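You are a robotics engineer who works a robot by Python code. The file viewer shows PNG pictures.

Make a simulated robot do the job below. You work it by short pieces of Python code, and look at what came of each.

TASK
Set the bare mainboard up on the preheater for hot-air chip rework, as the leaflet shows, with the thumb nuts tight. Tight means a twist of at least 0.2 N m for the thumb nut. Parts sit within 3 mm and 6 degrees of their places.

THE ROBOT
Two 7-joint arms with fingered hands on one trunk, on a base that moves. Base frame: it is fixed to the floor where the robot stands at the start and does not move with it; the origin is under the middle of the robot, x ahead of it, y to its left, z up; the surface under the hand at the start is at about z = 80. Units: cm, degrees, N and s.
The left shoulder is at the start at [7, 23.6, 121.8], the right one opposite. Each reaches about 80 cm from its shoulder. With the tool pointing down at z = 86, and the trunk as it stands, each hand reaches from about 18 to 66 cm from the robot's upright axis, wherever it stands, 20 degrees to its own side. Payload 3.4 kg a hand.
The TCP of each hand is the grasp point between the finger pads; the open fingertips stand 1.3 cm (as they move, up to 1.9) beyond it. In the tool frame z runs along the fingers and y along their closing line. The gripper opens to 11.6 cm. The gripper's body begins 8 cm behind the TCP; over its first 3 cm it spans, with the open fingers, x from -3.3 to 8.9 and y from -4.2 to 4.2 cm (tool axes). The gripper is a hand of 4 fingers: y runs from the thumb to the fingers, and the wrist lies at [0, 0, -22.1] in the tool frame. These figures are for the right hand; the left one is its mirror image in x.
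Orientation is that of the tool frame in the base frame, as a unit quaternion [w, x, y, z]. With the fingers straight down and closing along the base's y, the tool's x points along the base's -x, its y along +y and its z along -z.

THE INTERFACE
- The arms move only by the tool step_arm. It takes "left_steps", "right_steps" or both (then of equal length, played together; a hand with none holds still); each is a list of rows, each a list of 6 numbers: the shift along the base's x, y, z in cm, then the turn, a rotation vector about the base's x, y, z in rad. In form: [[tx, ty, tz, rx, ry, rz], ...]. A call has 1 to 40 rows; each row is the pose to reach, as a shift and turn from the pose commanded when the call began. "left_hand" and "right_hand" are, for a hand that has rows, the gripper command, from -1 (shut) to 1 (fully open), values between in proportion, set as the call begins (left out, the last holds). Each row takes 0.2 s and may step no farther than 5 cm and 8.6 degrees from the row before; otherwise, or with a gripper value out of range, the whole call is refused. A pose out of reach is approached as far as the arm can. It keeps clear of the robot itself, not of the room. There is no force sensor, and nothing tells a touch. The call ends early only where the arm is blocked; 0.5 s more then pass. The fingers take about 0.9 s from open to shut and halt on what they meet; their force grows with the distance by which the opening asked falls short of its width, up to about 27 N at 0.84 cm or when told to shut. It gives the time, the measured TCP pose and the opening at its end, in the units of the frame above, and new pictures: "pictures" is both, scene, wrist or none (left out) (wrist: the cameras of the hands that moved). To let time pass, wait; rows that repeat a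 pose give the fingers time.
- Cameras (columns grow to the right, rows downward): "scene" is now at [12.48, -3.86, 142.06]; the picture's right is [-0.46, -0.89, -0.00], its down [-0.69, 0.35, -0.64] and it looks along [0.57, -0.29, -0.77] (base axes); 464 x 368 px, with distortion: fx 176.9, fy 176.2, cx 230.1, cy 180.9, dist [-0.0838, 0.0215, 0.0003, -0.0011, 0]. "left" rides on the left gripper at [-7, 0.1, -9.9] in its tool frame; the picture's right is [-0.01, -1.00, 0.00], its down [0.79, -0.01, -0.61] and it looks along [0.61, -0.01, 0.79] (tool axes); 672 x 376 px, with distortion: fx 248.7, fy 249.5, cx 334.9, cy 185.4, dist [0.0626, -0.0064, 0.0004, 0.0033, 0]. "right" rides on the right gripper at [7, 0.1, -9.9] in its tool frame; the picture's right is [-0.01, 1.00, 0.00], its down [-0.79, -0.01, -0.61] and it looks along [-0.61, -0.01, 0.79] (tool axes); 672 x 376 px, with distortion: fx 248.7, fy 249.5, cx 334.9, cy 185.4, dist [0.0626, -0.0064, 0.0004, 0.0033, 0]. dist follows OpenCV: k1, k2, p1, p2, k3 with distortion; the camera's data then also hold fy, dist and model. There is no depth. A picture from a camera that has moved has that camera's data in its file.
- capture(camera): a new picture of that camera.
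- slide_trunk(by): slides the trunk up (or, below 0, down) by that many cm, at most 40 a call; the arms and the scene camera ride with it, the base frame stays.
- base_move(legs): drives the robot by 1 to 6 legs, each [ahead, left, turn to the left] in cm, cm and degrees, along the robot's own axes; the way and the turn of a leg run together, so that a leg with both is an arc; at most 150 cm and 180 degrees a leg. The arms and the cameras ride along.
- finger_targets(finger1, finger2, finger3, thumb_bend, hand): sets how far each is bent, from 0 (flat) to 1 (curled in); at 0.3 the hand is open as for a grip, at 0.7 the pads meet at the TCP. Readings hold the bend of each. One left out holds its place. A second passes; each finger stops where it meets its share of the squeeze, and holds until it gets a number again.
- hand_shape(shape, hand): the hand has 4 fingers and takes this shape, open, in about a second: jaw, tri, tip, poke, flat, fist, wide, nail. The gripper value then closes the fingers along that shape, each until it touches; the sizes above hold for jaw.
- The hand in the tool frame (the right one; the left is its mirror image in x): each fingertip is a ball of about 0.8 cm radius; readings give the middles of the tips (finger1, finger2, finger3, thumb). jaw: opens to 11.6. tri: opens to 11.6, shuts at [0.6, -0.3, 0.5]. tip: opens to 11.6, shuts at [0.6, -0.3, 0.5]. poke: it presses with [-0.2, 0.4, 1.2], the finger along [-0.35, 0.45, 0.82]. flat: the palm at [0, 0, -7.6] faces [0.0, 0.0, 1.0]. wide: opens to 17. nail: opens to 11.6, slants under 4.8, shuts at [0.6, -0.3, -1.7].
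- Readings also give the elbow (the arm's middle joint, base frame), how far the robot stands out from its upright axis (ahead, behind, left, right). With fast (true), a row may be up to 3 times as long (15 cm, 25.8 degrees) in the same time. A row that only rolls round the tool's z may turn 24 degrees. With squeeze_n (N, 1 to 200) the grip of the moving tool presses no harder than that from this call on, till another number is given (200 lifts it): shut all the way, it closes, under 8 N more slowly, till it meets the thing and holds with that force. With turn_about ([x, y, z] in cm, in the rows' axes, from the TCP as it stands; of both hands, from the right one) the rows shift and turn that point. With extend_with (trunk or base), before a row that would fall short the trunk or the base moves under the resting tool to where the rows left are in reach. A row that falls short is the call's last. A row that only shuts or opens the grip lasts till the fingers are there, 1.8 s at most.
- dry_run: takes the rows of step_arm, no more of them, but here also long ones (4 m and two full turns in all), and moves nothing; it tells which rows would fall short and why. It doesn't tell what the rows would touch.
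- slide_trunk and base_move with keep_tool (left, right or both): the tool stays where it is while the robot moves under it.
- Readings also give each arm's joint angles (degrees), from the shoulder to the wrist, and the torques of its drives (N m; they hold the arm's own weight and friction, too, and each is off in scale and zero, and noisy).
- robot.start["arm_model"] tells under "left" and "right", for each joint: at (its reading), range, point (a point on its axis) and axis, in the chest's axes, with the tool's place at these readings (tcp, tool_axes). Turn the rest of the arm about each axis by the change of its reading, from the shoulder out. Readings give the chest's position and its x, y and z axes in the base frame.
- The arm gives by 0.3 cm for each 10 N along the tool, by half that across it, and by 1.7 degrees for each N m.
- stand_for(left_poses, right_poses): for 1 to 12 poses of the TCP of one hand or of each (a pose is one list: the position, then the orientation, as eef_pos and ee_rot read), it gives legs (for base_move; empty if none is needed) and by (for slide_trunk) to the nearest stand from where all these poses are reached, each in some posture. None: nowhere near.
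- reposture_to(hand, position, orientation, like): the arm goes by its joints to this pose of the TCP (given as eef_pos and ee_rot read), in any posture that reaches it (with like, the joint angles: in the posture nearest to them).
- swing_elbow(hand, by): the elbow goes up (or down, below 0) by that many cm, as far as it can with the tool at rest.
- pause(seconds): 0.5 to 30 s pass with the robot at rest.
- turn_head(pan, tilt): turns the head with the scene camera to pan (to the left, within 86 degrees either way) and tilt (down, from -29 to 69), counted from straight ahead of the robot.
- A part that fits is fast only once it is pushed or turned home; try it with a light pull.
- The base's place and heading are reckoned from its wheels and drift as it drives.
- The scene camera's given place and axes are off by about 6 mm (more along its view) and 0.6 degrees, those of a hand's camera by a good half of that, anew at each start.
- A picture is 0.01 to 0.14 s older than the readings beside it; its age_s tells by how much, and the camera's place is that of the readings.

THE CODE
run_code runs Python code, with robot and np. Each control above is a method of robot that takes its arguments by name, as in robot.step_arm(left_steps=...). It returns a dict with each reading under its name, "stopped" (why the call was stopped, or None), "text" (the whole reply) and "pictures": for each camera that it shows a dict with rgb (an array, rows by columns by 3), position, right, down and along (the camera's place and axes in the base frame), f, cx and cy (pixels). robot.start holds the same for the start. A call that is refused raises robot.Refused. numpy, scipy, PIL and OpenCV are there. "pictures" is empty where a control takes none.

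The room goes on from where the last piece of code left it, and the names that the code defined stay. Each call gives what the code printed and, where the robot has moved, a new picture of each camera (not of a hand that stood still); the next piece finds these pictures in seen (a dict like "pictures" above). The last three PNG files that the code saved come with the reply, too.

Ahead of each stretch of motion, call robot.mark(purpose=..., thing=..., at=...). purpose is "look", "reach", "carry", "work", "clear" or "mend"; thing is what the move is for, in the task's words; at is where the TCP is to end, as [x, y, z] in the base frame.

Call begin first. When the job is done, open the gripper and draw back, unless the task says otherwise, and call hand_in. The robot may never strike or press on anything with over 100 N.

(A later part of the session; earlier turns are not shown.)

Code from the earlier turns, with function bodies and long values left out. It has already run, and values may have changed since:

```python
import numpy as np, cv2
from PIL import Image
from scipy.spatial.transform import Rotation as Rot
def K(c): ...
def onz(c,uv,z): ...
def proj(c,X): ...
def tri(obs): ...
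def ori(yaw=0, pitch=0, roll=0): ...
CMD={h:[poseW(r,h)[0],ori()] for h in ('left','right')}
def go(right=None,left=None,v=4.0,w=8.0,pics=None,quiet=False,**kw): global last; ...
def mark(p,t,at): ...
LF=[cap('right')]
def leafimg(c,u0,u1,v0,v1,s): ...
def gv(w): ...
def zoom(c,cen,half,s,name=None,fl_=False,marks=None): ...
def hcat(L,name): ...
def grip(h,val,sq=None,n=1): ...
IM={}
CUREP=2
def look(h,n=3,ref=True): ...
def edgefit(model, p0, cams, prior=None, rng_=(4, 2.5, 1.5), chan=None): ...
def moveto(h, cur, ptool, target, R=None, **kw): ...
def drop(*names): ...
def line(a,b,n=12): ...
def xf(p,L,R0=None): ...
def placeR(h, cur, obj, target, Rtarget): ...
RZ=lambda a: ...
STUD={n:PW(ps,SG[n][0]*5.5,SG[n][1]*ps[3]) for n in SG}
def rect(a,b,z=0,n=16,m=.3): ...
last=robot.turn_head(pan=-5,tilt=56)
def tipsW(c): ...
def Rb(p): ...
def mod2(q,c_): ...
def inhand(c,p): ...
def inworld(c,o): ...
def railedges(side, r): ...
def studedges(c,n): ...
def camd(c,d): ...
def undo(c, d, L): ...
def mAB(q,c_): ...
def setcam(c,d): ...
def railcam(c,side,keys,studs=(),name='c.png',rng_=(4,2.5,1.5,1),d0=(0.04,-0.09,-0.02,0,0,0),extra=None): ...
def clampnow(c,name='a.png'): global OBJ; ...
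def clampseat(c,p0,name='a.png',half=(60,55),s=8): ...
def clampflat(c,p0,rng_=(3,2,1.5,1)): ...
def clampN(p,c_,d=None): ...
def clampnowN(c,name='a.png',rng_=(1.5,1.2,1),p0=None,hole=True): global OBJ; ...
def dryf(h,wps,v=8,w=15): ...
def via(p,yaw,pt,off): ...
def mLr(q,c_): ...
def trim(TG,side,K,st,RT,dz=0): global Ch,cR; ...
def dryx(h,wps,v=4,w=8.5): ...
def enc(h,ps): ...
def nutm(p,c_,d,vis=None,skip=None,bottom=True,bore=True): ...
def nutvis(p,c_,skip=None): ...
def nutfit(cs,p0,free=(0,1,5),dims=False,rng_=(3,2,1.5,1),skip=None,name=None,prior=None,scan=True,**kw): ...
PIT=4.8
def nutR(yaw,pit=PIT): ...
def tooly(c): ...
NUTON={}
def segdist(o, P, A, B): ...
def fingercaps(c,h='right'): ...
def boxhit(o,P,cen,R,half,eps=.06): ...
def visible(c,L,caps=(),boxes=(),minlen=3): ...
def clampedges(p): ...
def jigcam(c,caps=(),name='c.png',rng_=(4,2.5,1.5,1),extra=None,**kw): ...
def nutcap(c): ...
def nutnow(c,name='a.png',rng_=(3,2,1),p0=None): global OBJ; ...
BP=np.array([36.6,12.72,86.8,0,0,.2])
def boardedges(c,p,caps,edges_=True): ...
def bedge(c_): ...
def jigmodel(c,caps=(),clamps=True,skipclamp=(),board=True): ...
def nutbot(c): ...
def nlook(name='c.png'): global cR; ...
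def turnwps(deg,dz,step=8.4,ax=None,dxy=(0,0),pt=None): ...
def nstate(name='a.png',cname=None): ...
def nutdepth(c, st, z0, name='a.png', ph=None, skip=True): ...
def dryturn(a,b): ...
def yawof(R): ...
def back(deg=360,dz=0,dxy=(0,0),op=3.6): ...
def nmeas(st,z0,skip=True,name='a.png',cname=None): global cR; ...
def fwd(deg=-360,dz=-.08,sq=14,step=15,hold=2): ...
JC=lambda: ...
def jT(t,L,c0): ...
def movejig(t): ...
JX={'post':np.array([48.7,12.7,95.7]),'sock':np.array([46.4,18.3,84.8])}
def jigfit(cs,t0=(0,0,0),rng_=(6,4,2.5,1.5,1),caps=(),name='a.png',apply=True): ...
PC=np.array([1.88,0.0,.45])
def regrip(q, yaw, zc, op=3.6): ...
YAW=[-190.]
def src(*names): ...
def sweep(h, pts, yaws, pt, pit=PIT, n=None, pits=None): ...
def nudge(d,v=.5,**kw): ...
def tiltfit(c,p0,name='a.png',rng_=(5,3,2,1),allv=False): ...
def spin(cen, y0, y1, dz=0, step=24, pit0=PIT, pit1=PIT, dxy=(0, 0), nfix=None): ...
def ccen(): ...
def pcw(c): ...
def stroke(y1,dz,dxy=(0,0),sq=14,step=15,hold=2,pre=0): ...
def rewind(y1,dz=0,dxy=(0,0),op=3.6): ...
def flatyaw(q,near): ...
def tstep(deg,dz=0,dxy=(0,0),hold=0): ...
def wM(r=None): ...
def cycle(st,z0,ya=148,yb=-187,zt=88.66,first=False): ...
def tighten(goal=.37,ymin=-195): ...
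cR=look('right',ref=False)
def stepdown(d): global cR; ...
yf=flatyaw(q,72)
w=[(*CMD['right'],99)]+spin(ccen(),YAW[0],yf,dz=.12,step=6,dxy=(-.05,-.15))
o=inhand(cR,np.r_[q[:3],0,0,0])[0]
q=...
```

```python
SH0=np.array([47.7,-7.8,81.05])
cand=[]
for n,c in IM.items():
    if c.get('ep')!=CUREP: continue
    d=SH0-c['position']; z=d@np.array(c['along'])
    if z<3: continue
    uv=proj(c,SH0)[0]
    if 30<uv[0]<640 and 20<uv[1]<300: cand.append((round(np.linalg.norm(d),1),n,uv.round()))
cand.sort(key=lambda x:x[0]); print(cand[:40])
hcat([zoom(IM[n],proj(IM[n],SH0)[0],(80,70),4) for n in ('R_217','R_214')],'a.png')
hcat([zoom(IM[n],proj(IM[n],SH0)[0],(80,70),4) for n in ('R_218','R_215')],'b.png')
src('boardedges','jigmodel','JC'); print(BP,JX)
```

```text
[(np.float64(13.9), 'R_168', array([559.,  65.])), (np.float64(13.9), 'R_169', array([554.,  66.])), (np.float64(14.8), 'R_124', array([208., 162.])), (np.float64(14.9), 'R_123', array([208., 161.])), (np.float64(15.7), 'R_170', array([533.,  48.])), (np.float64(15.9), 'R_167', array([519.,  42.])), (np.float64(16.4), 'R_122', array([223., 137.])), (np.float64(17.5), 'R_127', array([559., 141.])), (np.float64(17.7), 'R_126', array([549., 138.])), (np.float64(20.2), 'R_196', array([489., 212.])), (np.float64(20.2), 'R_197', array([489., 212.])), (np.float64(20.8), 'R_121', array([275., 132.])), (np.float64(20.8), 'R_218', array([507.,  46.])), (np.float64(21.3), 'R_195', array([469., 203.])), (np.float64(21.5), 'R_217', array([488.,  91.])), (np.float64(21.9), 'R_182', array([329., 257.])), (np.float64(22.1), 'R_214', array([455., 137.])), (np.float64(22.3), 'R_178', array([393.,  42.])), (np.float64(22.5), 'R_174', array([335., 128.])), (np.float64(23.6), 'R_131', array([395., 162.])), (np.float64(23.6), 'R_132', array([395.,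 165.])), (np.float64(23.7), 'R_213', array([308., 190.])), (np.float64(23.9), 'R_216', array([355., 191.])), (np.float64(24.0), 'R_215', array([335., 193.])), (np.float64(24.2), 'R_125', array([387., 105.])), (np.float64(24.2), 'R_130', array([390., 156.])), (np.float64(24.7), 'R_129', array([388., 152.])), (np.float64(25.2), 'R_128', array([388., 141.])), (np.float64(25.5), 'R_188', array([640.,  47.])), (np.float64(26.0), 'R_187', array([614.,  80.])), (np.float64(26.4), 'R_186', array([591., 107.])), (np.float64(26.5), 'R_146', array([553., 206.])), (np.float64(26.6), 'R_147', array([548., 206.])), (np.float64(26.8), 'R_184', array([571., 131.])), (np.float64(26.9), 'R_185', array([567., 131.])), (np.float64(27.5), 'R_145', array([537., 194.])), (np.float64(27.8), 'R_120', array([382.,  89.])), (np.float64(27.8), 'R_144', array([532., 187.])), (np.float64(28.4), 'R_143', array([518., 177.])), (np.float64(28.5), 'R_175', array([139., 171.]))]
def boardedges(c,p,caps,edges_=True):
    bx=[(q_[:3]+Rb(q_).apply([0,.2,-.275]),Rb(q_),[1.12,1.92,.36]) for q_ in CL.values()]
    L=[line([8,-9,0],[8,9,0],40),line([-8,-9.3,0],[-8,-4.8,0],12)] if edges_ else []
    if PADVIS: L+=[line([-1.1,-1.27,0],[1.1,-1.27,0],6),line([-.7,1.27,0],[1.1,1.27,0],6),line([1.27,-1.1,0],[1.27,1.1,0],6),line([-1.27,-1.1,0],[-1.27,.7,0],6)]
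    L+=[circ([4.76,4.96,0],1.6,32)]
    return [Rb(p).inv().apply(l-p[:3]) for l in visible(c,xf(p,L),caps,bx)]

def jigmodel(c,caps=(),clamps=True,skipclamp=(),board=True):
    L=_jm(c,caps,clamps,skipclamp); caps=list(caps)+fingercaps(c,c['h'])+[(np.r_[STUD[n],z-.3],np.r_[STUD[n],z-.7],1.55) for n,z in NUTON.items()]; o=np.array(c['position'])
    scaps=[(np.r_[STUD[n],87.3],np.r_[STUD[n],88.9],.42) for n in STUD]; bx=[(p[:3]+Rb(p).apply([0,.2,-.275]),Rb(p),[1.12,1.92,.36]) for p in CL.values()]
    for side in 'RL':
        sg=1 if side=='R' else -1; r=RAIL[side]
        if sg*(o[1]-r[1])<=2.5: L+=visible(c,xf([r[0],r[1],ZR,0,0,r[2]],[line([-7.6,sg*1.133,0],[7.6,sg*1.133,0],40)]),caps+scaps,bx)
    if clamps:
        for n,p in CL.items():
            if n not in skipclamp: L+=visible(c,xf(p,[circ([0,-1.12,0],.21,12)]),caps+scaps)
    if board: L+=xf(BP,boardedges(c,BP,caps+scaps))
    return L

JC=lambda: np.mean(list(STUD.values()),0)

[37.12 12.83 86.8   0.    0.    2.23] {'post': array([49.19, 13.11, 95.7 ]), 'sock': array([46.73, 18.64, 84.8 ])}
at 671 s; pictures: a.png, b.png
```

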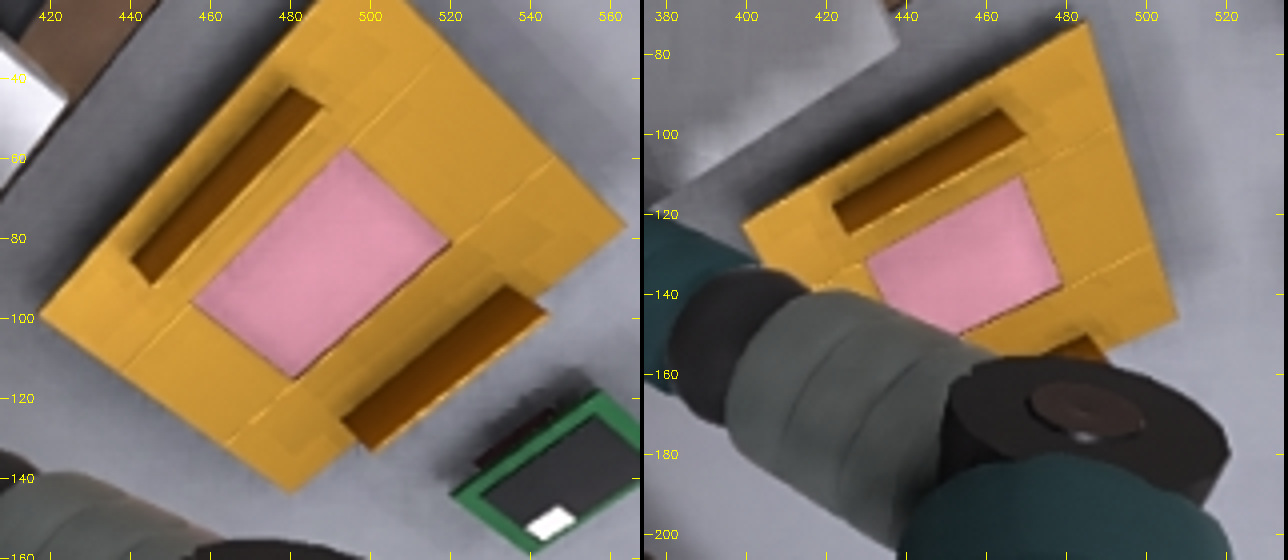

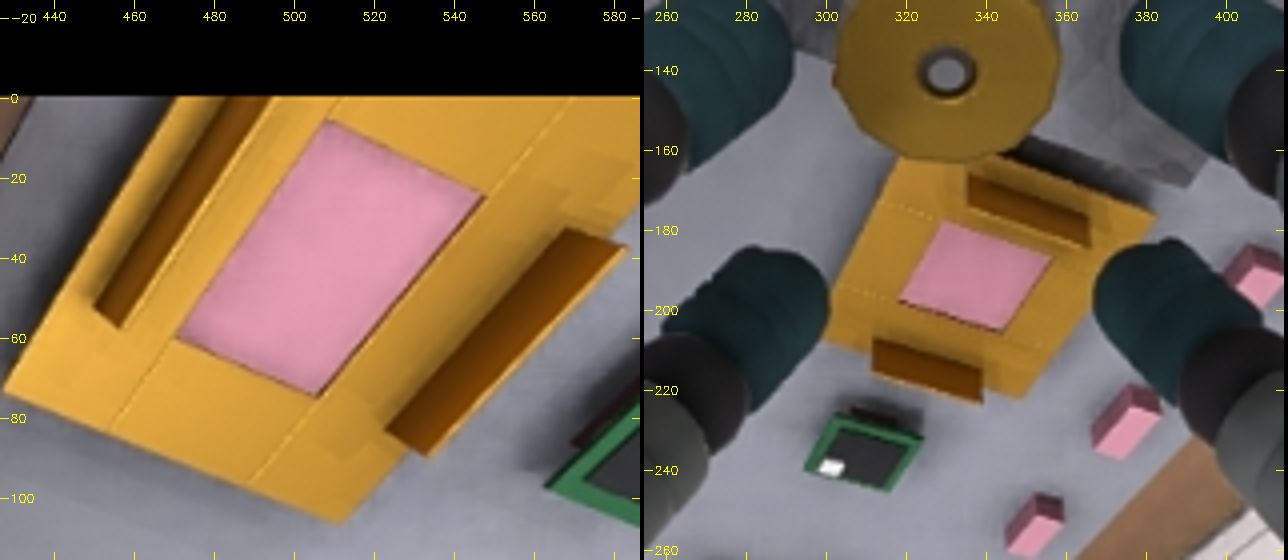

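```python
hcat([zoom(IM[n],proj(IM[n],SH0)[0],(110,80),3)[::-1,::-1] for n in ('R_168','R_124')],'a.png')
hcat([zoom(IM[n],proj(IM[n],SH0)[0],(110,80),3)[::-1,::-1] for n in ('R_127','R_122')],'b.png')
hcat([zoom(IM[n],proj(IM[n],SH0)[0],(110,80),3)[::-1,::-1] for n in ('R_121','R_174')],'c.png')
```

```text
at 671 s; pictures: a.png, b.png, c.png
```

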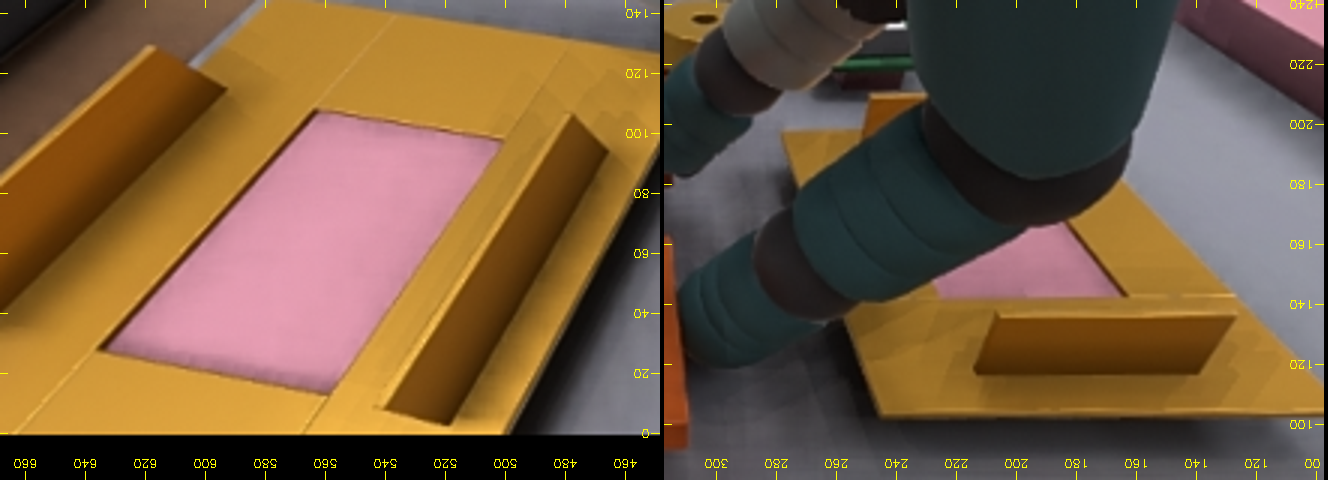

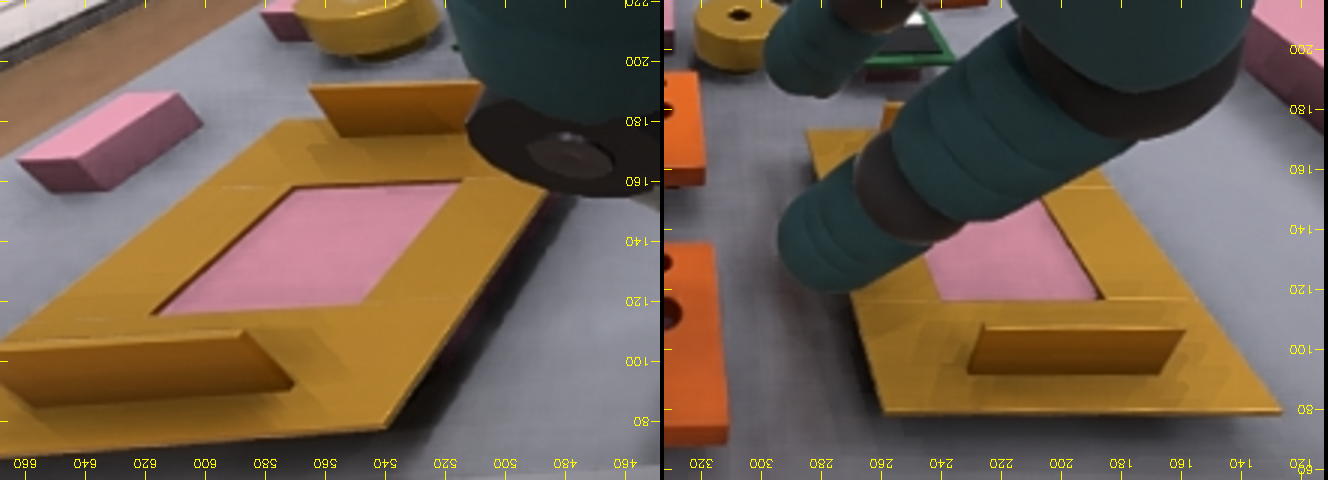

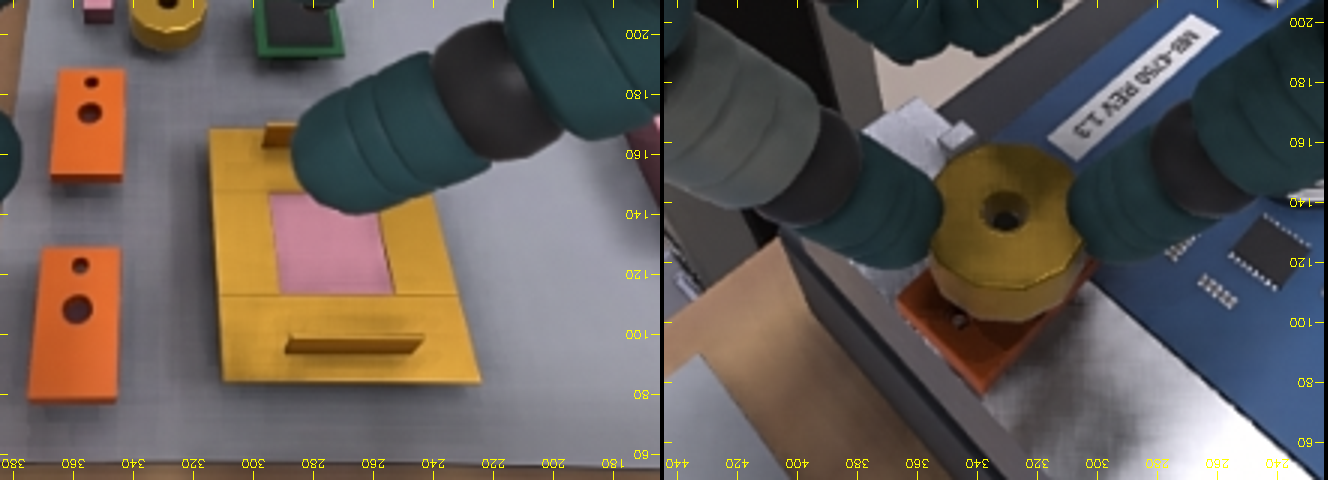

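```python
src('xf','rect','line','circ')
c=IM['R_217']
print(onz(c,np.array([[417.5,99],[480,143.5],[563.5,77],[455,96],[493.5,57.5],[520,81],[481,115.5],[440.5,85],[480,42.5],[493,125.5],[533.5,92]]),81.05))
print(tri([(IM['R_217'],np.array([[500.,133]])),(IM['R_218'],np.array([[533.5,89.5]])),(IM['R_215'],np.array([[311.5,215.5]]))]))
print(tri([(IM['R_217'],np.array([[544.,99]])),(IM['R_218'],np.array([[582.5,37]])),(IM['R_215'],np.array([[338.5,223]]))]))
print(tri([(IM['R_217'],np.array([[455.,96]])),(IM['R_218'],np.array([[470.5,60]])),(IM['R_215'],np.array([[329,177.5]]))]))
```

```text
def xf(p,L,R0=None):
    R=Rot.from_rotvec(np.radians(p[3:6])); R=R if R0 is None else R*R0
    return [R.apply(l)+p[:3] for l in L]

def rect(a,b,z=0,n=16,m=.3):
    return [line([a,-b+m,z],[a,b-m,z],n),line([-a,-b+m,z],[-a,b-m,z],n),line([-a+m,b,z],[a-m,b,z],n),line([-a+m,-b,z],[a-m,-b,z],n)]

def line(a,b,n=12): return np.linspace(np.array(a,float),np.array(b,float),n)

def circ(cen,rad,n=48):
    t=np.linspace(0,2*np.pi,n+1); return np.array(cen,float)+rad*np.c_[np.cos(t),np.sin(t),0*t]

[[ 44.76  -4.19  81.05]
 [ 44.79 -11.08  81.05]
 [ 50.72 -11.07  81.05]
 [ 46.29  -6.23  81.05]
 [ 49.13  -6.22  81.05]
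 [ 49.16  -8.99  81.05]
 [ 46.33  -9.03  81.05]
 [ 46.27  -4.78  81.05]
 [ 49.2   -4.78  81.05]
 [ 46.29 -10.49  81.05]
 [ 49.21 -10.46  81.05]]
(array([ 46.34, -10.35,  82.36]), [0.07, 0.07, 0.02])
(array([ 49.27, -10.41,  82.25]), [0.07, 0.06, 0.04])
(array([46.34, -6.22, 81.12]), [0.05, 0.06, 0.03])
at 671 s; pictures: none, as the robot has not moved
```

```python
def shieldL(d,c=None,p=None,tabs=True):
    a,b,w,t,l,h=d
    L=rect(a,b,n=14)+rect(w,w,n=8,m=.25)
    if tabs:
        for s in (1,-1):
            L+=[line([-l+.2,s*t,h],[l-.2,s*t,h],8),line([l,s*t,.25],[l,s*t,h-.15],4),line([-l,s*t,.25],[-l,s*t,h-.15],4)]
    return L
def shboxes(p,d):
    a,b,w,t,l,h=d; R=Rb(p); return [(p[:3]+R.apply([0,s*t,h/2]),R,[l+.1,.12,h/2+.1]) for s in (1,-1)]
def shvis(c,p,d,caps):
    Lp=visible(c,xf(p,shieldL(d,tabs=False)),caps,shboxes(p,d)); Lt=visible(c,xf(p,shieldL(d)[8:]),caps)
    return Lp,Lt
SD=np.array([2.97,3.44,1.41,2.85,1.46,1.22]); SHP=np.array([47.75,-7.63,81.08,0,0,0.])
cs=[IM[n] for n in ('R_217','R_218','R_215','R_216','R_214')]
def masks(c,p,d,caps):
    Ls=xf(p,shieldL(d)); out=[]; o=np.array(c['position'])
    for k,l in enumerate(Ls):
        uv=proj(c,l); ok=(uv[:,0]>4)&(uv[:,0]<667)&(uv[:,1]>4)&(uv[:,1]<322)
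        for A,B,r in caps: ok&=segdist(o,l,A,B)>r
        if k<8:
            for cen,R,half in shboxes(p,d): ok&=~boxhit(o,l,cen,R,half)
        out.append(ok if ok.sum()>=3 else ok&False)
    return out
MK={c['name']:masks(c,SHP,SD,fingercaps(c)+[(np.r_[STUD['BR'],88.6],np.r_[STUD['BR'],88.2],1.6)]) for c in cs}
def m(q,c_):
    p=np.array([q[0],q[1],q[2],0,0,q[3]]); L=[l[k] for l,k in zip(xf(p,shieldL(q[4:10])),MK[c_['name']]) if k.any()]
    i=[x['name'] for x in cs].index(c_['name']); return undo(c_,np.r_[q[10+3*i:13+3*i],0,0,0],L)
q=edgefit(m,np.r_[SHP[:3],0,SD,np.zeros(3*len(cs))],cs,prior=np.r_[[1]*3,5,[.5]*6,[.06]*(3*len(cs))],rng_=(3,2,1.2))
SD=q[4:10]; SHP=np.array([q[0],q[1],q[2],0,0,q[3]]); print(SD,SHP)
hcat([zoom(c,proj(c,SH0)[0],(80,70),4,None,marks=[(proj(c,l),(0,255,0),'l') for l in m(q,c)]) for c in cs[:2]],'a.png')
for n in ('R_224','R_218','R_233'):
    c=IM[n]; print(n,proj(c,xf(BP,[np.array([[2,2.8,0],[-2,-2.8,0],[0,0,0]])])[0]))
c=IM['R_224']; zoom(c,(560,90),(80,60),8,'b.png');
```

```text
edgefit [47.76 -7.54 81.15  0.46  2.97  3.48  1.39  2.84  1.49  1.12  0.02  0.01  0.01 -0.05  0.03 -0.04 -0.03 -0.03  0.01 -0.02 -0.01 -0.01  0.07 -0.01  0.02] rms 0.24
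[2.97 3.48 1.39 2.84 1.49 1.12] [47.76 -7.54 81.15  0.    0.    0.46]
R_224 [[506.25  77.  ]
 [632.6   93.32]
 [569.58  85.34]]
R_218 [[-10.09  72.77]
 [157.5  175.06]
 [ 88.42 132.73]]
R_233 [[539.15  77.28]
 [711.73  76.96]
 [623.56  77.18]]
b.png origin 480 30 scale 8
at 671 s; pictures: a.png, b.png
```

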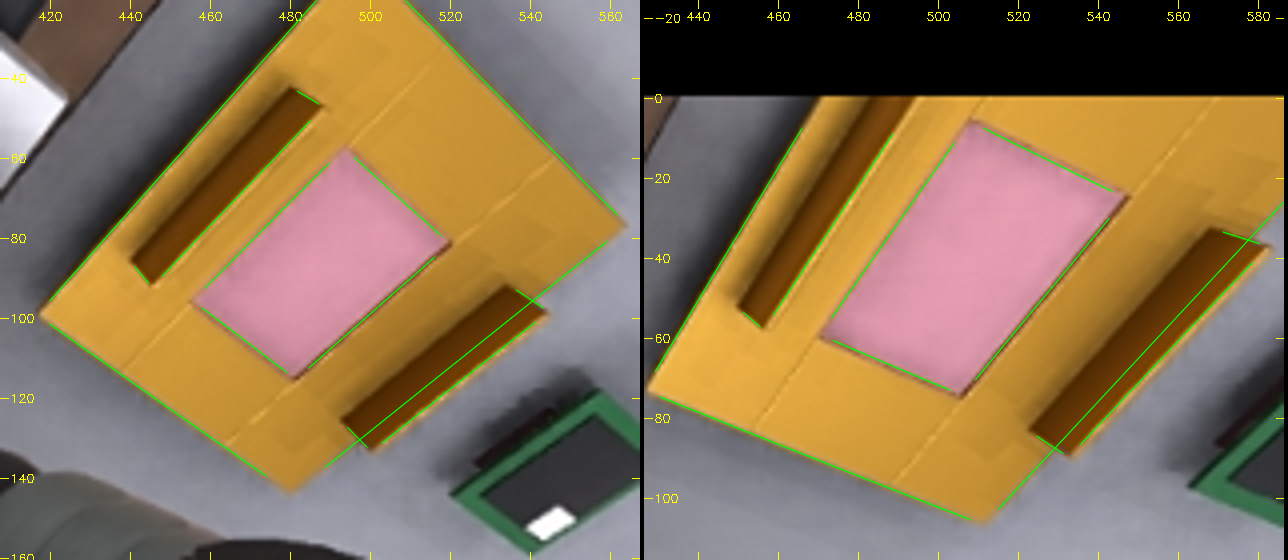

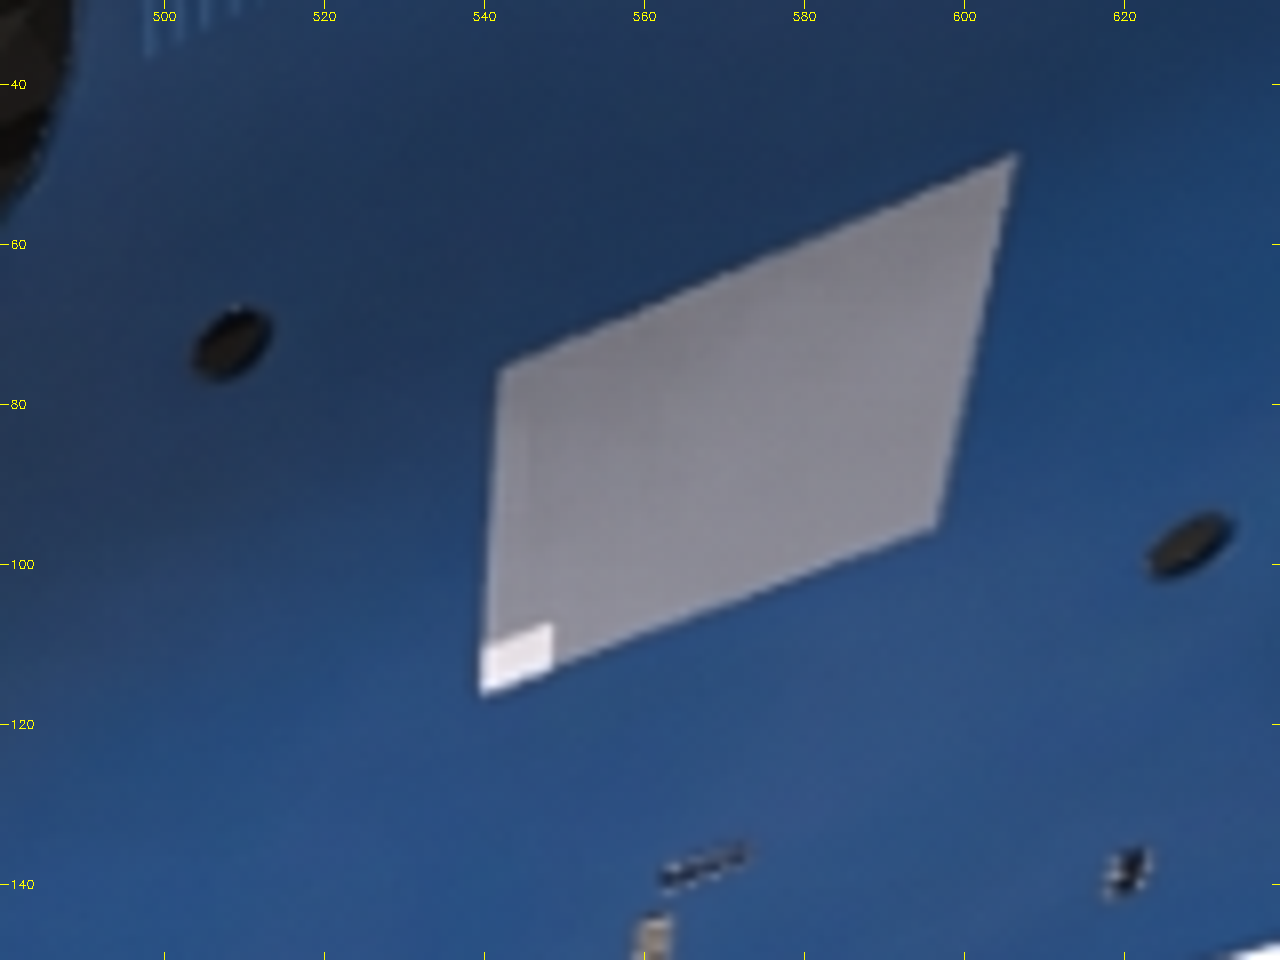

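```python
HO=onz(IM['R_224'],np.array([[508.5,72.5],[628.2,97.7]]),86.8); print(Rb(BP).inv().apply(HO-BP[:3]))
print(Rb(BP).inv().apply(onz(IM['R_224'],np.array([[541.7,75.7],[606.5,48.8],[596.7,95],[539.5,116.3]]),86.8)-BP[:3]))
PS=np.array([1.88,0,.5])
c0=ccen(); y0=YAW[0]; H=SHP[:3]+[0,0,4.0]-[.6,.1,.6]
w0=[(*CMD['right'],99)]*2+sweep('right',[c0,c0+[0,0,2.8]],[y0,y0],PC,n=[2])
w=sweep('right',[c0+[0,0,2.8],[38,8,92.5],[45,-4.5,91.3],H+[-.2,.3,2.2],H],[y0,-45,-8,-1,-1],PC,pits=[PIT,6,8,8,8],n=[6,5,2,1])
t=robot.dry_run(right_steps=enc('right',[x[:2] for x in w0+w])); print(t['text'][:300])
if 'every row' in t['text']:
    mark('clear','thumb nut',c0+[0,0,3])
    go(right=w0,right_hand=gv(3.8),squeeze_n=200)
    mark('reach','shield',SHP[:3]+[0,0,1.2]); drop('shield')
    go(right=w,w=99,right_hand=gv(7.2))
    cR=look('right',ref=False); cR['tips']=last['right_fingertips']; print(tipsW(cR))
def shfit(c,p0,free6=False,caps=(),name='a.png',rng_=(5,3,2,1.2)):
    mk=masks(c,p0,SD,fingercaps(c)+list(caps)); R0=Rb(p0)
    full=lambda q: np.r_[q[:3],np.degrees((Rot.from_rotvec(np.radians(q[3:]))*R0).as_rotvec())]
    m=lambda q,c_: [l[k] for l,k in zip(xf(full(q),shieldL(SD)),mk) if k.any()]
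    q=edgefit(m,np.r_[p0[:3],0,0,0],[c],prior=[1,1,1]+([10,10,10] if free6 else [.05,.05,10]),rng_=rng_); p=full(q); print('shield',p)
    if name: zoom(c,(334,140),(150,110),4,name,marks=[(proj(c,l),(0,255,0),'l') for l in m(q,c)])
    return p
pS=shfit(cR,SHP)
```

```text
[[ 2.19  2.7   0.  ]
 [-2.19 -2.67  0.  ]]
[[ 1.23  1.25  0.  ]
 [ 1.22 -1.26  0.  ]
 [-1.26 -1.26  0.  ]
 [-1.28  1.25  0.  ]]
every row is in reach
right fingertips at the last pose, as now bent (base frame): [[65.7, -24.3, 85.1], [69.2, -26.2, 85.7], [69.0, -27.1, 85.6], [65.2, -27.7, 85.2]]
right pos [30.94 22.13 91.85] err [-0.15  0.11  0.33] rot err [0.64 0.09 0.56] w 3.95 bend [0.57, 0.57, 0.57, 0.56] J [47.3, -1.7, -86.1, 90.4, 47.5, -98.4, 94.6]
right pos [48.7  -7.89 86.1 ] err [-0.25 -0.21  0.85] rot err [-0.15  0.39  0.31] w 7.13 bend [0.45, 0.46, 0.45, 0.45] J [60.6, 47.4, -95.5, 94.6, 58.8, -61.4, -29.9]
R_264 tcp [49.45 -7.73 86.02] -cmd [ 0.5  -0.05  0.77] [-0.08  0.38  1.32] fit None
[[ 47.57  -3.32  85.31]
 [ 51.33  -3.32  85.9 ]
 [ 51.43 -12.11  85.83]
 [ 47.67 -12.18  85.28]]
edgefit [47.84 -7.73 81.15 -0.   -0.01  0.2 ] rms 0.4
shield [47.84 -7.73 81.15 -0.   -0.01  0.66]
a.png origin 184 30 scale 4
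at 676 s; pictures: scene, right, a.png
```

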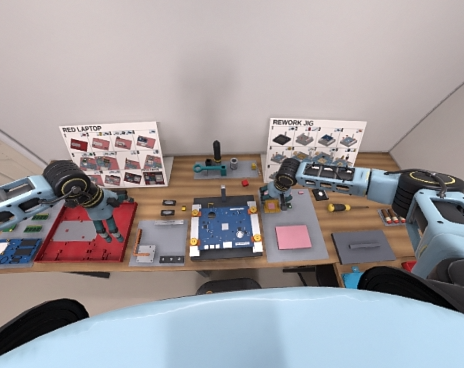

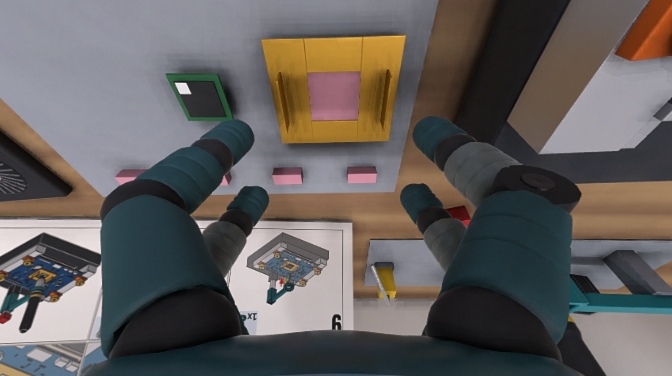

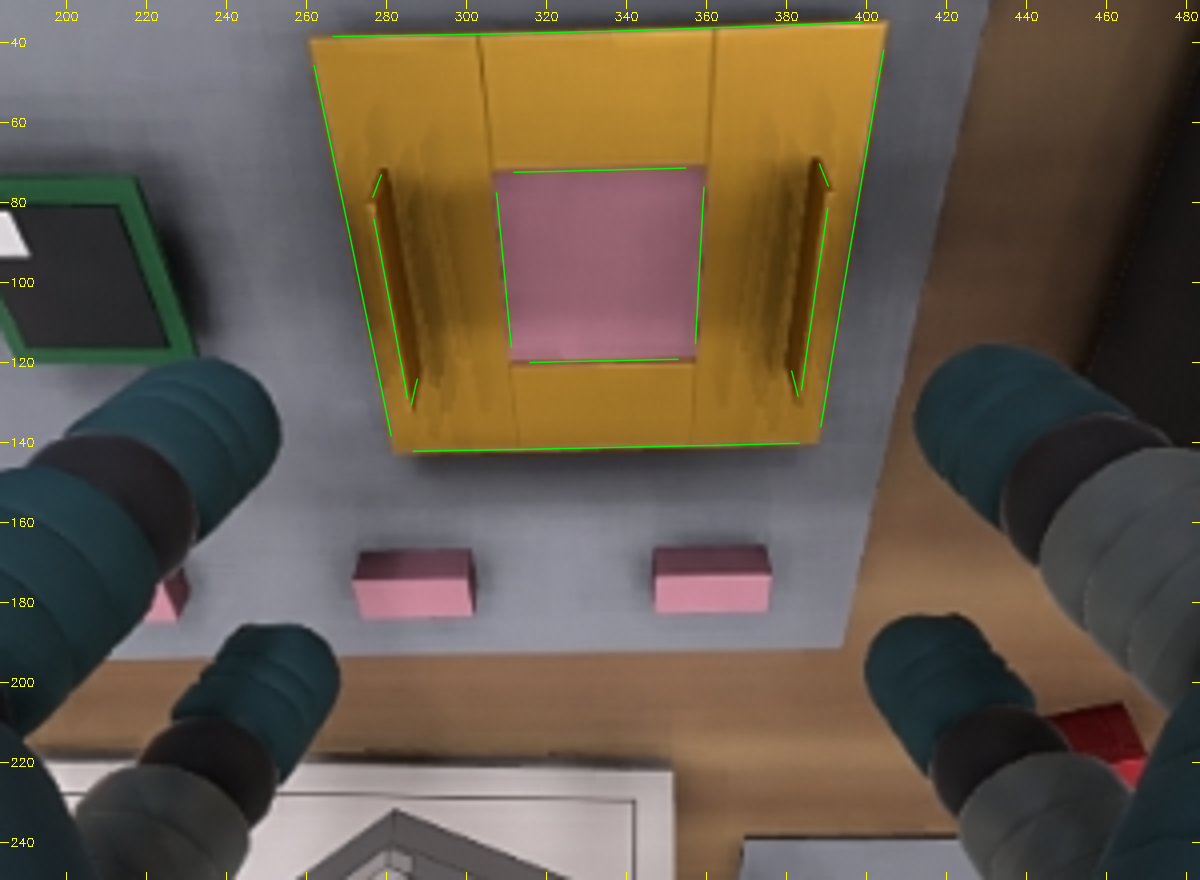

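```python
R=ori(pS[5],8)
tg=moveto('right',cR,PS,pS[:3]+[0,0,1.1],R)
go(right=[(*tg,1.1)])
cR=look('right',ref=False); cR['tips']=last['right_fingertips']
pS=shfit(cR,pS); T=tipsW(cR); print(Rb(pS).inv().apply(T-pS[:3]),last['right_fingertips'])
```

```text
right pos [48.86 -7.47 82.8 ] err [-0.27  0.18  0.56] rot err [-0.24  0.31  0.43] w 7.13 bend [0.45, 0.46, 0.45, 0.45] J [57.5, 43.7, -96.2, 88.5, 56.8, -57.7, -30.6]
R_265 tcp [49.6  -7.46 82.88] -cmd [0.48 0.19 0.63] [-0.27  0.51  1.49] fit None
edgefit [47.77 -7.78 81.22 -0.   -0.01  0.11] rms 0.44
shield [47.77 -7.78 81.22 -0.   -0.01  0.77]
a.png origin 184 30 scale 4
[[-0.02  4.72  0.93]
 [ 3.74  4.7   1.53]
 [ 3.8  -4.09  1.47]
 [ 0.04 -4.14  0.91]] [[1.93, 4.42, 0.45], [-1.87, 4.4, 0.37], [-1.91, -4.39, 0.46], [1.89, -4.44, 0.5]]
at 677 s; pictures: scene, right, a.png
```

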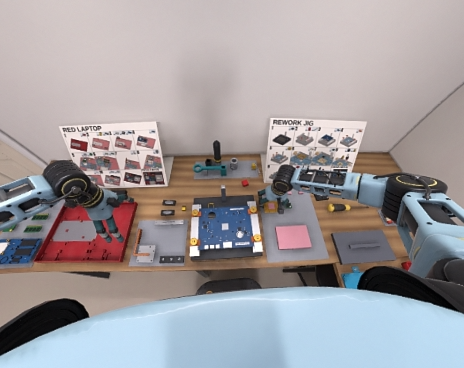

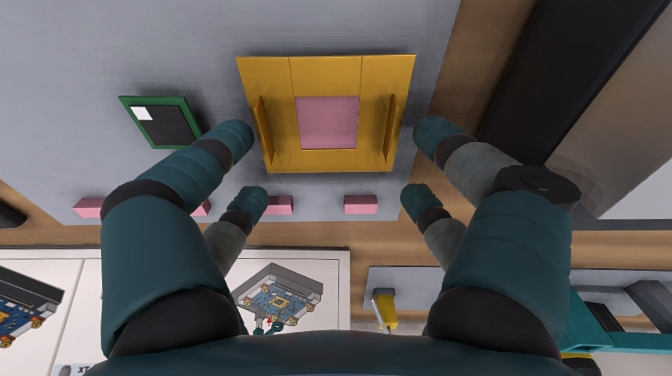

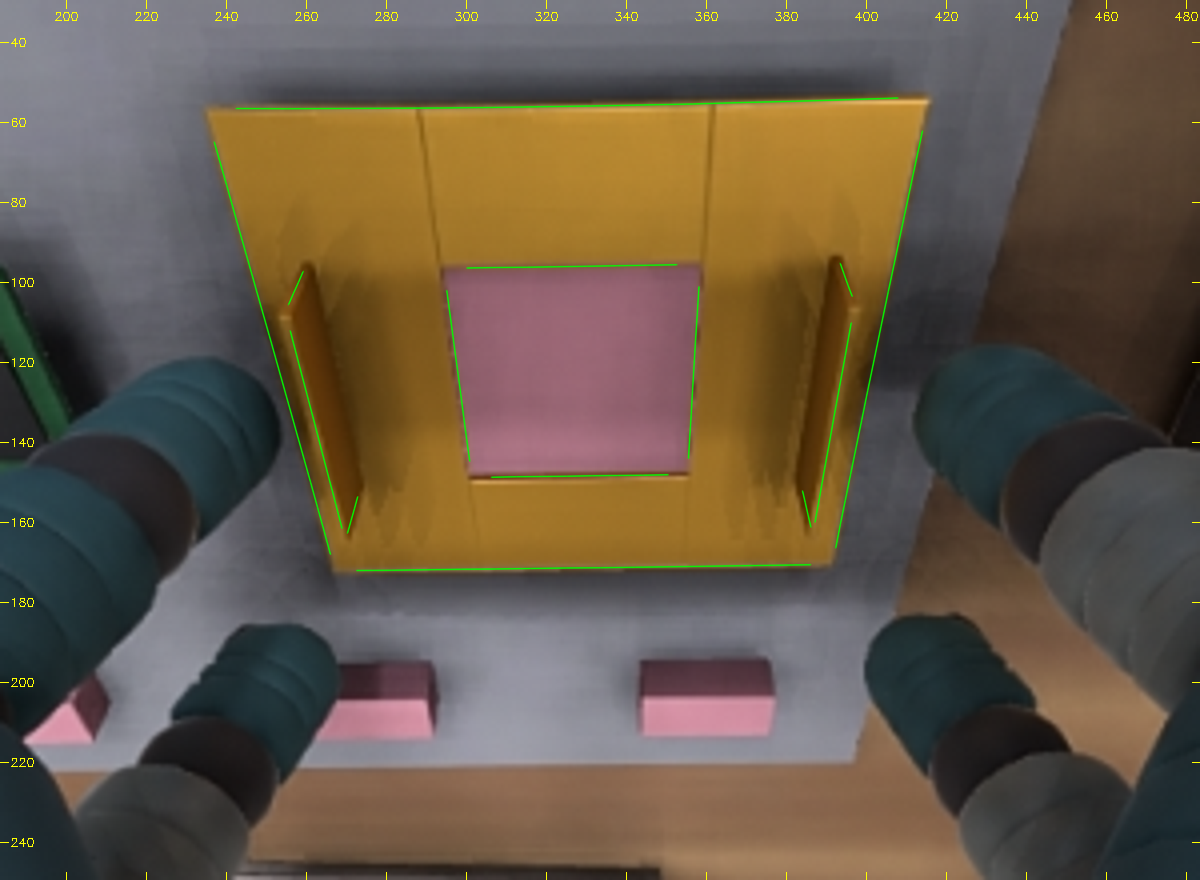

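```python
nudge([0,-.2,.13])
grip('right',-1,9,n=5)
cR=look('right',ref=False); cR['tips']=last['right_fingertips']
pS=shfit(cR,pS,True); T=tipsW(cR); print(Rb(pS).inv().apply(T-pS[:3]))
```

```text
right pos [48.81 -7.71 82.88] err [-0.32  0.14  0.51] rot err [-0.13  0.32  0.44] w 7.13 bend [0.45, 0.46, 0.45, 0.45] J [57.6, 44.2, -96.2, 89.0, 56.8, -57.7, -30.7]
right pos [48.81 -7.72 82.88] err [-0.31  0.13  0.51] rot err [-0.13  0.32  0.44] w 4.26 bend [0.5, 0.65, 0.65, 0.51] J [57.6, 44.2, -96.2, 89.0, 56.8, -57.7, -30.7]
[[1.84, 3.81, 0.32], [-1.87, 1.53, 0.51], [-1.94, -1.43, 0.47], [1.95, -3.67, 0.45]]
R_266 tcp [49.56 -7.53 83.05] -cmd [0.43 0.32 0.67] [-0.24  0.29  1.39] fit None
edgefit [47.74 -7.52 81.25  0.13 -0.55 -0.31] rms 0.37
shield [47.74 -7.52 81.25  0.13 -0.57  0.46]
a.png origin 184 30 scale 4
[[ 0.03  3.78  1.21]
 [ 3.75  1.52  1.52]
 [ 3.82 -1.44  1.58]
 [-0.02 -3.7   1.1 ]]
at 680 s; pictures: scene, right, a.png
```

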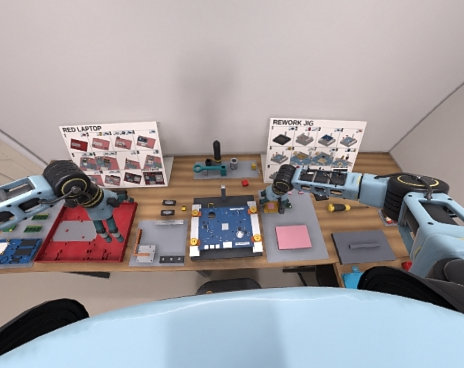

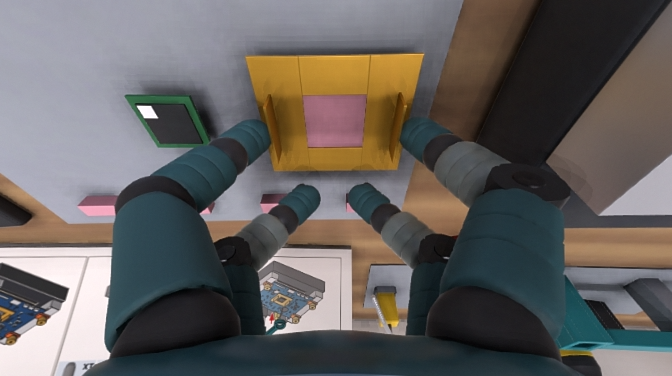

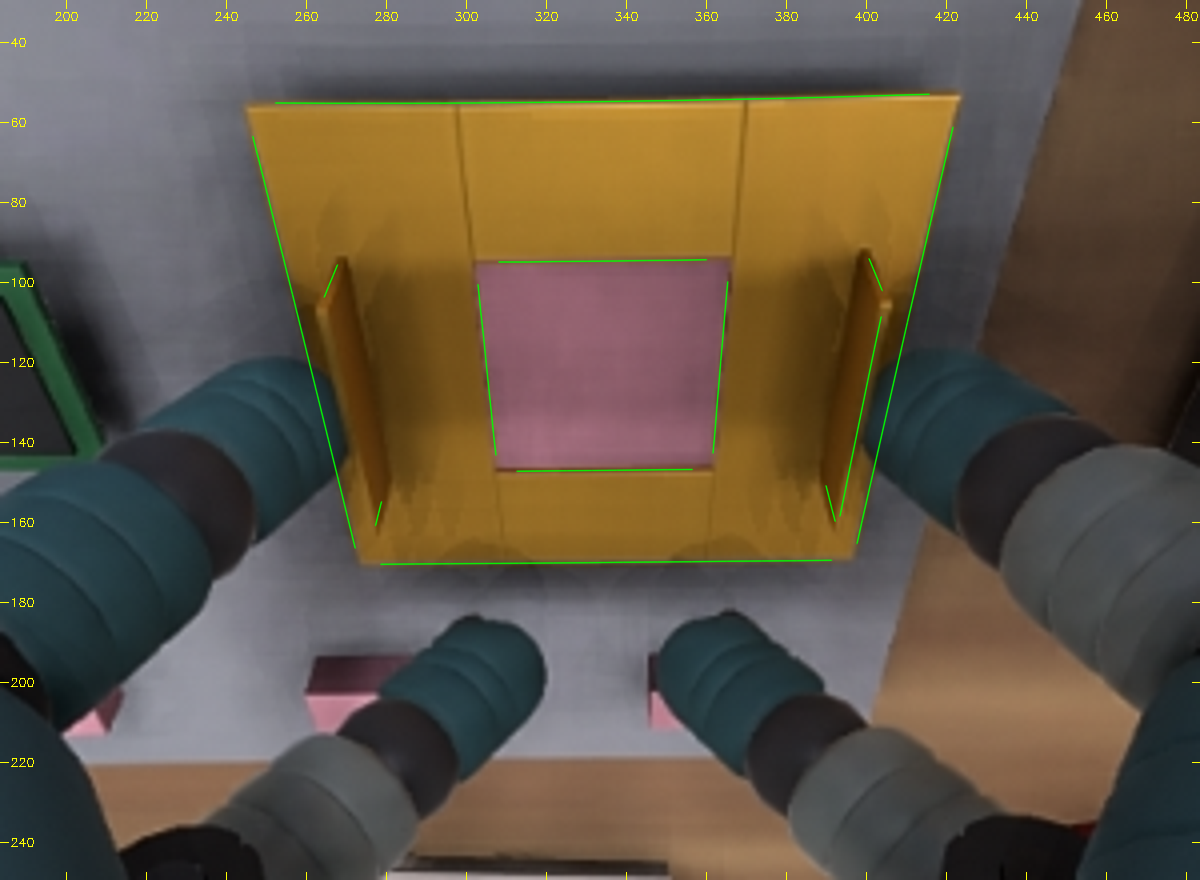

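```python
OBJ=inhand(cR,pS)
mark('carry','shield',BP[:3]+[0,0,1.3])
go(right=[(*CMD['right'],99)]*4+[(CMD['right'][0]+[0,0,1.5],CMD['right'][1],.75)])
print(last['right_fingertips'])
cR=look('right',ref=False); cR['tips']=last['right_fingertips']
pS=shfit(cR,inworld(cR,OBJ),True); T=tipsW(cR); print(Rb(pS).inv().apply(T-pS[:3])); OBJ=inhand(cR,pS)
```

```text
right pos [48.86 -7.67 84.54] err [-0.27  0.18  0.67] rot err [-0.23  0.2   0.43] w 3.48 bend [0.51, 0.71, 0.71, 0.52] J [58.9, 45.7, -95.4, 91.8, 57.4, -59.8, -30.5]
[[1.9, 3.44, 0.53], [-1.86, 0.59, 0.46], [-1.92, -0.65, 0.35], [1.86, -3.39, 0.43]]
R_267 tcp [49.63 -7.56 84.61] -cmd [0.5  0.29 0.73] [-0.29  0.31  1.48] fit None
edgefit [47.81 -7.56 82.84 -0.47  0.48  0.06] rms 0.27
shield [47.81 -7.56 82.84 -0.39 -0.07  0.6 ]
a.png origin 184 30 scale 4
[[ 0.01  3.4   0.99]
 [ 3.73  0.56  1.57]
 [ 3.78 -0.68  1.68]
 [ 0.06 -3.43  1.07]]
at 682 s; pictures: scene, right, a.png
```

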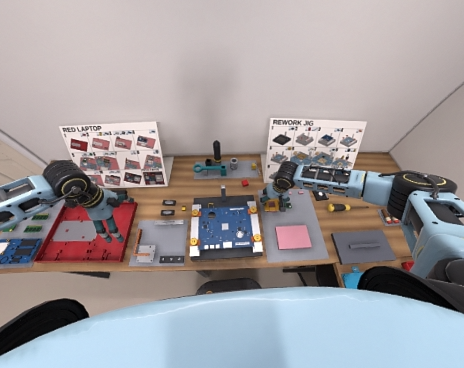

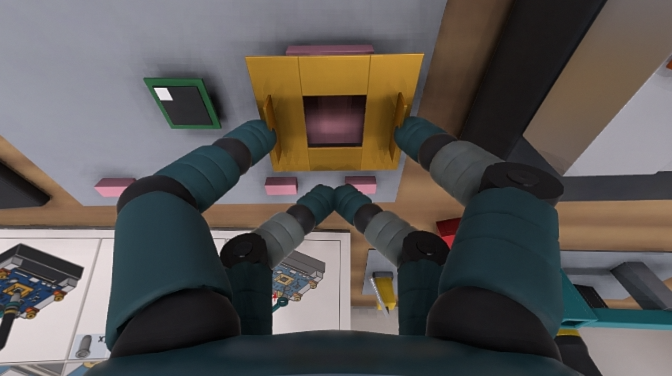

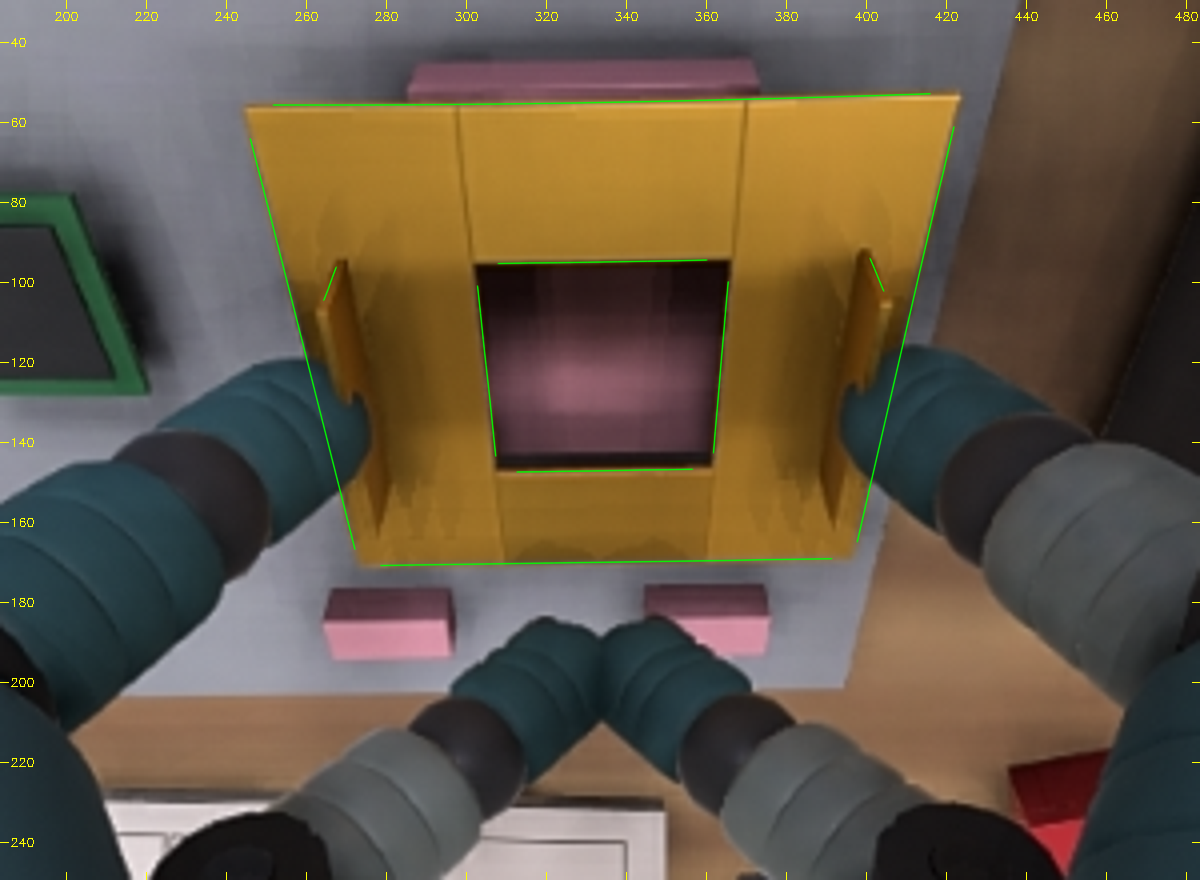

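```python
Rb_=RZ(BP[5])
def pl(h,c,obj,pos,R,off=(0,0,0)):
    p,Q=placeR(h,c,obj,np.array(pos,float),R); return (p+np.array(off),Q)
wp=[pl('right',cR,OBJ,[47,-7.3,87.5],RZ(1)),pl('right',cR,OBJ,[45,-4.5,90.8],RZ(1.5)),pl('right',cR,OBJ,[39,8,91],Rb_),pl('right',cR,OBJ,BP[:3]+[.3,-1,3.4],Rb_,(.2,.1,.1)),pl('right',cR,OBJ,BP[:3]+[0,0,2.0],Rb_,(.3,.1,.1))]
go(right=wp,v=3.3)
def shcaps(p):
    R=Rb(p); return [(p[:3]+R.apply([x,-2.6,0]),p[:3]+R.apply([x,2.6,0]),1.25) for x in (-2.1,-.7,.7,2.1)]+[(p[:3]+R.apply([-2.4,y,0]),p[:3]+R.apply([2.4,y,0]),1.0) for y in (-2.9,2.9)]
PADVIS=False
def shlook(name='a.png'):
    global cR,OBJ
    cR=look('right',ref=False); cR['tips']=last['right_fingertips']
    p=inworld(cR,OBJ); jigcam(cR,shcaps(p),name='c.png'); p=shfit(cR,inworld(cR,OBJ),True,name=name); OBJ=inhand(cR,p)
    print('rel',Rb(BP).inv().apply(p[:3]-BP[:3]),np.degrees((Rb(BP).inv()*Rb(p)).as_rotvec())); return p
pS=shlook()
cL=look('left',ref=False,n=8); cL['tips']=last['left_fingertips']; jigcam(cL,shcaps(pS),name=None)
a=zoom(cL,proj(cL,BP[:3]+[0,0,1])[0],(40,24),16,None); hcat([a[::-1,::-1]],'b.png')
```

```text
right pos [38.46 12.76 90.33] err [-0.29  0.09  0.4 ] rot err [-0.08  0.51  0.47] w 3.47 bend [0.51, 0.71, 0.71, 0.52] J [59.8, 20.4, -96.4, 103.4, 50.1, -80.5, -0.5]
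R_268 tcp [38.88 12.79 90.39] -cmd [0.13 0.12 0.46] [-0.16  0.47  1.58] fit None
edgefit [-0.    0.02  0.02 -0.04  0.07  0.04] rms 0.16
c.png origin 0 0 scale 2
edgefit [37.02 12.78 88.66 -0.17 -0.05 -0.13] rms 0.27
shield [37.02 12.78 88.66 -0.07  0.2   2.23]
a.png origin 184 30 scale 4
rel [-0.1  -0.04  1.86] [-0.07  0.2   0.01]
L_269 tcp [35.75 45.87 99.53] -cmd [-0.65  0.07 -0.47] [-0.33 -0.18  1.41] fit None
edgefit [ 0.03  0.15  0.01  0.06 -0.02  0.17] rms 0.3
at 685 s; pictures: scene, right, c.png, a.png, b.png
```

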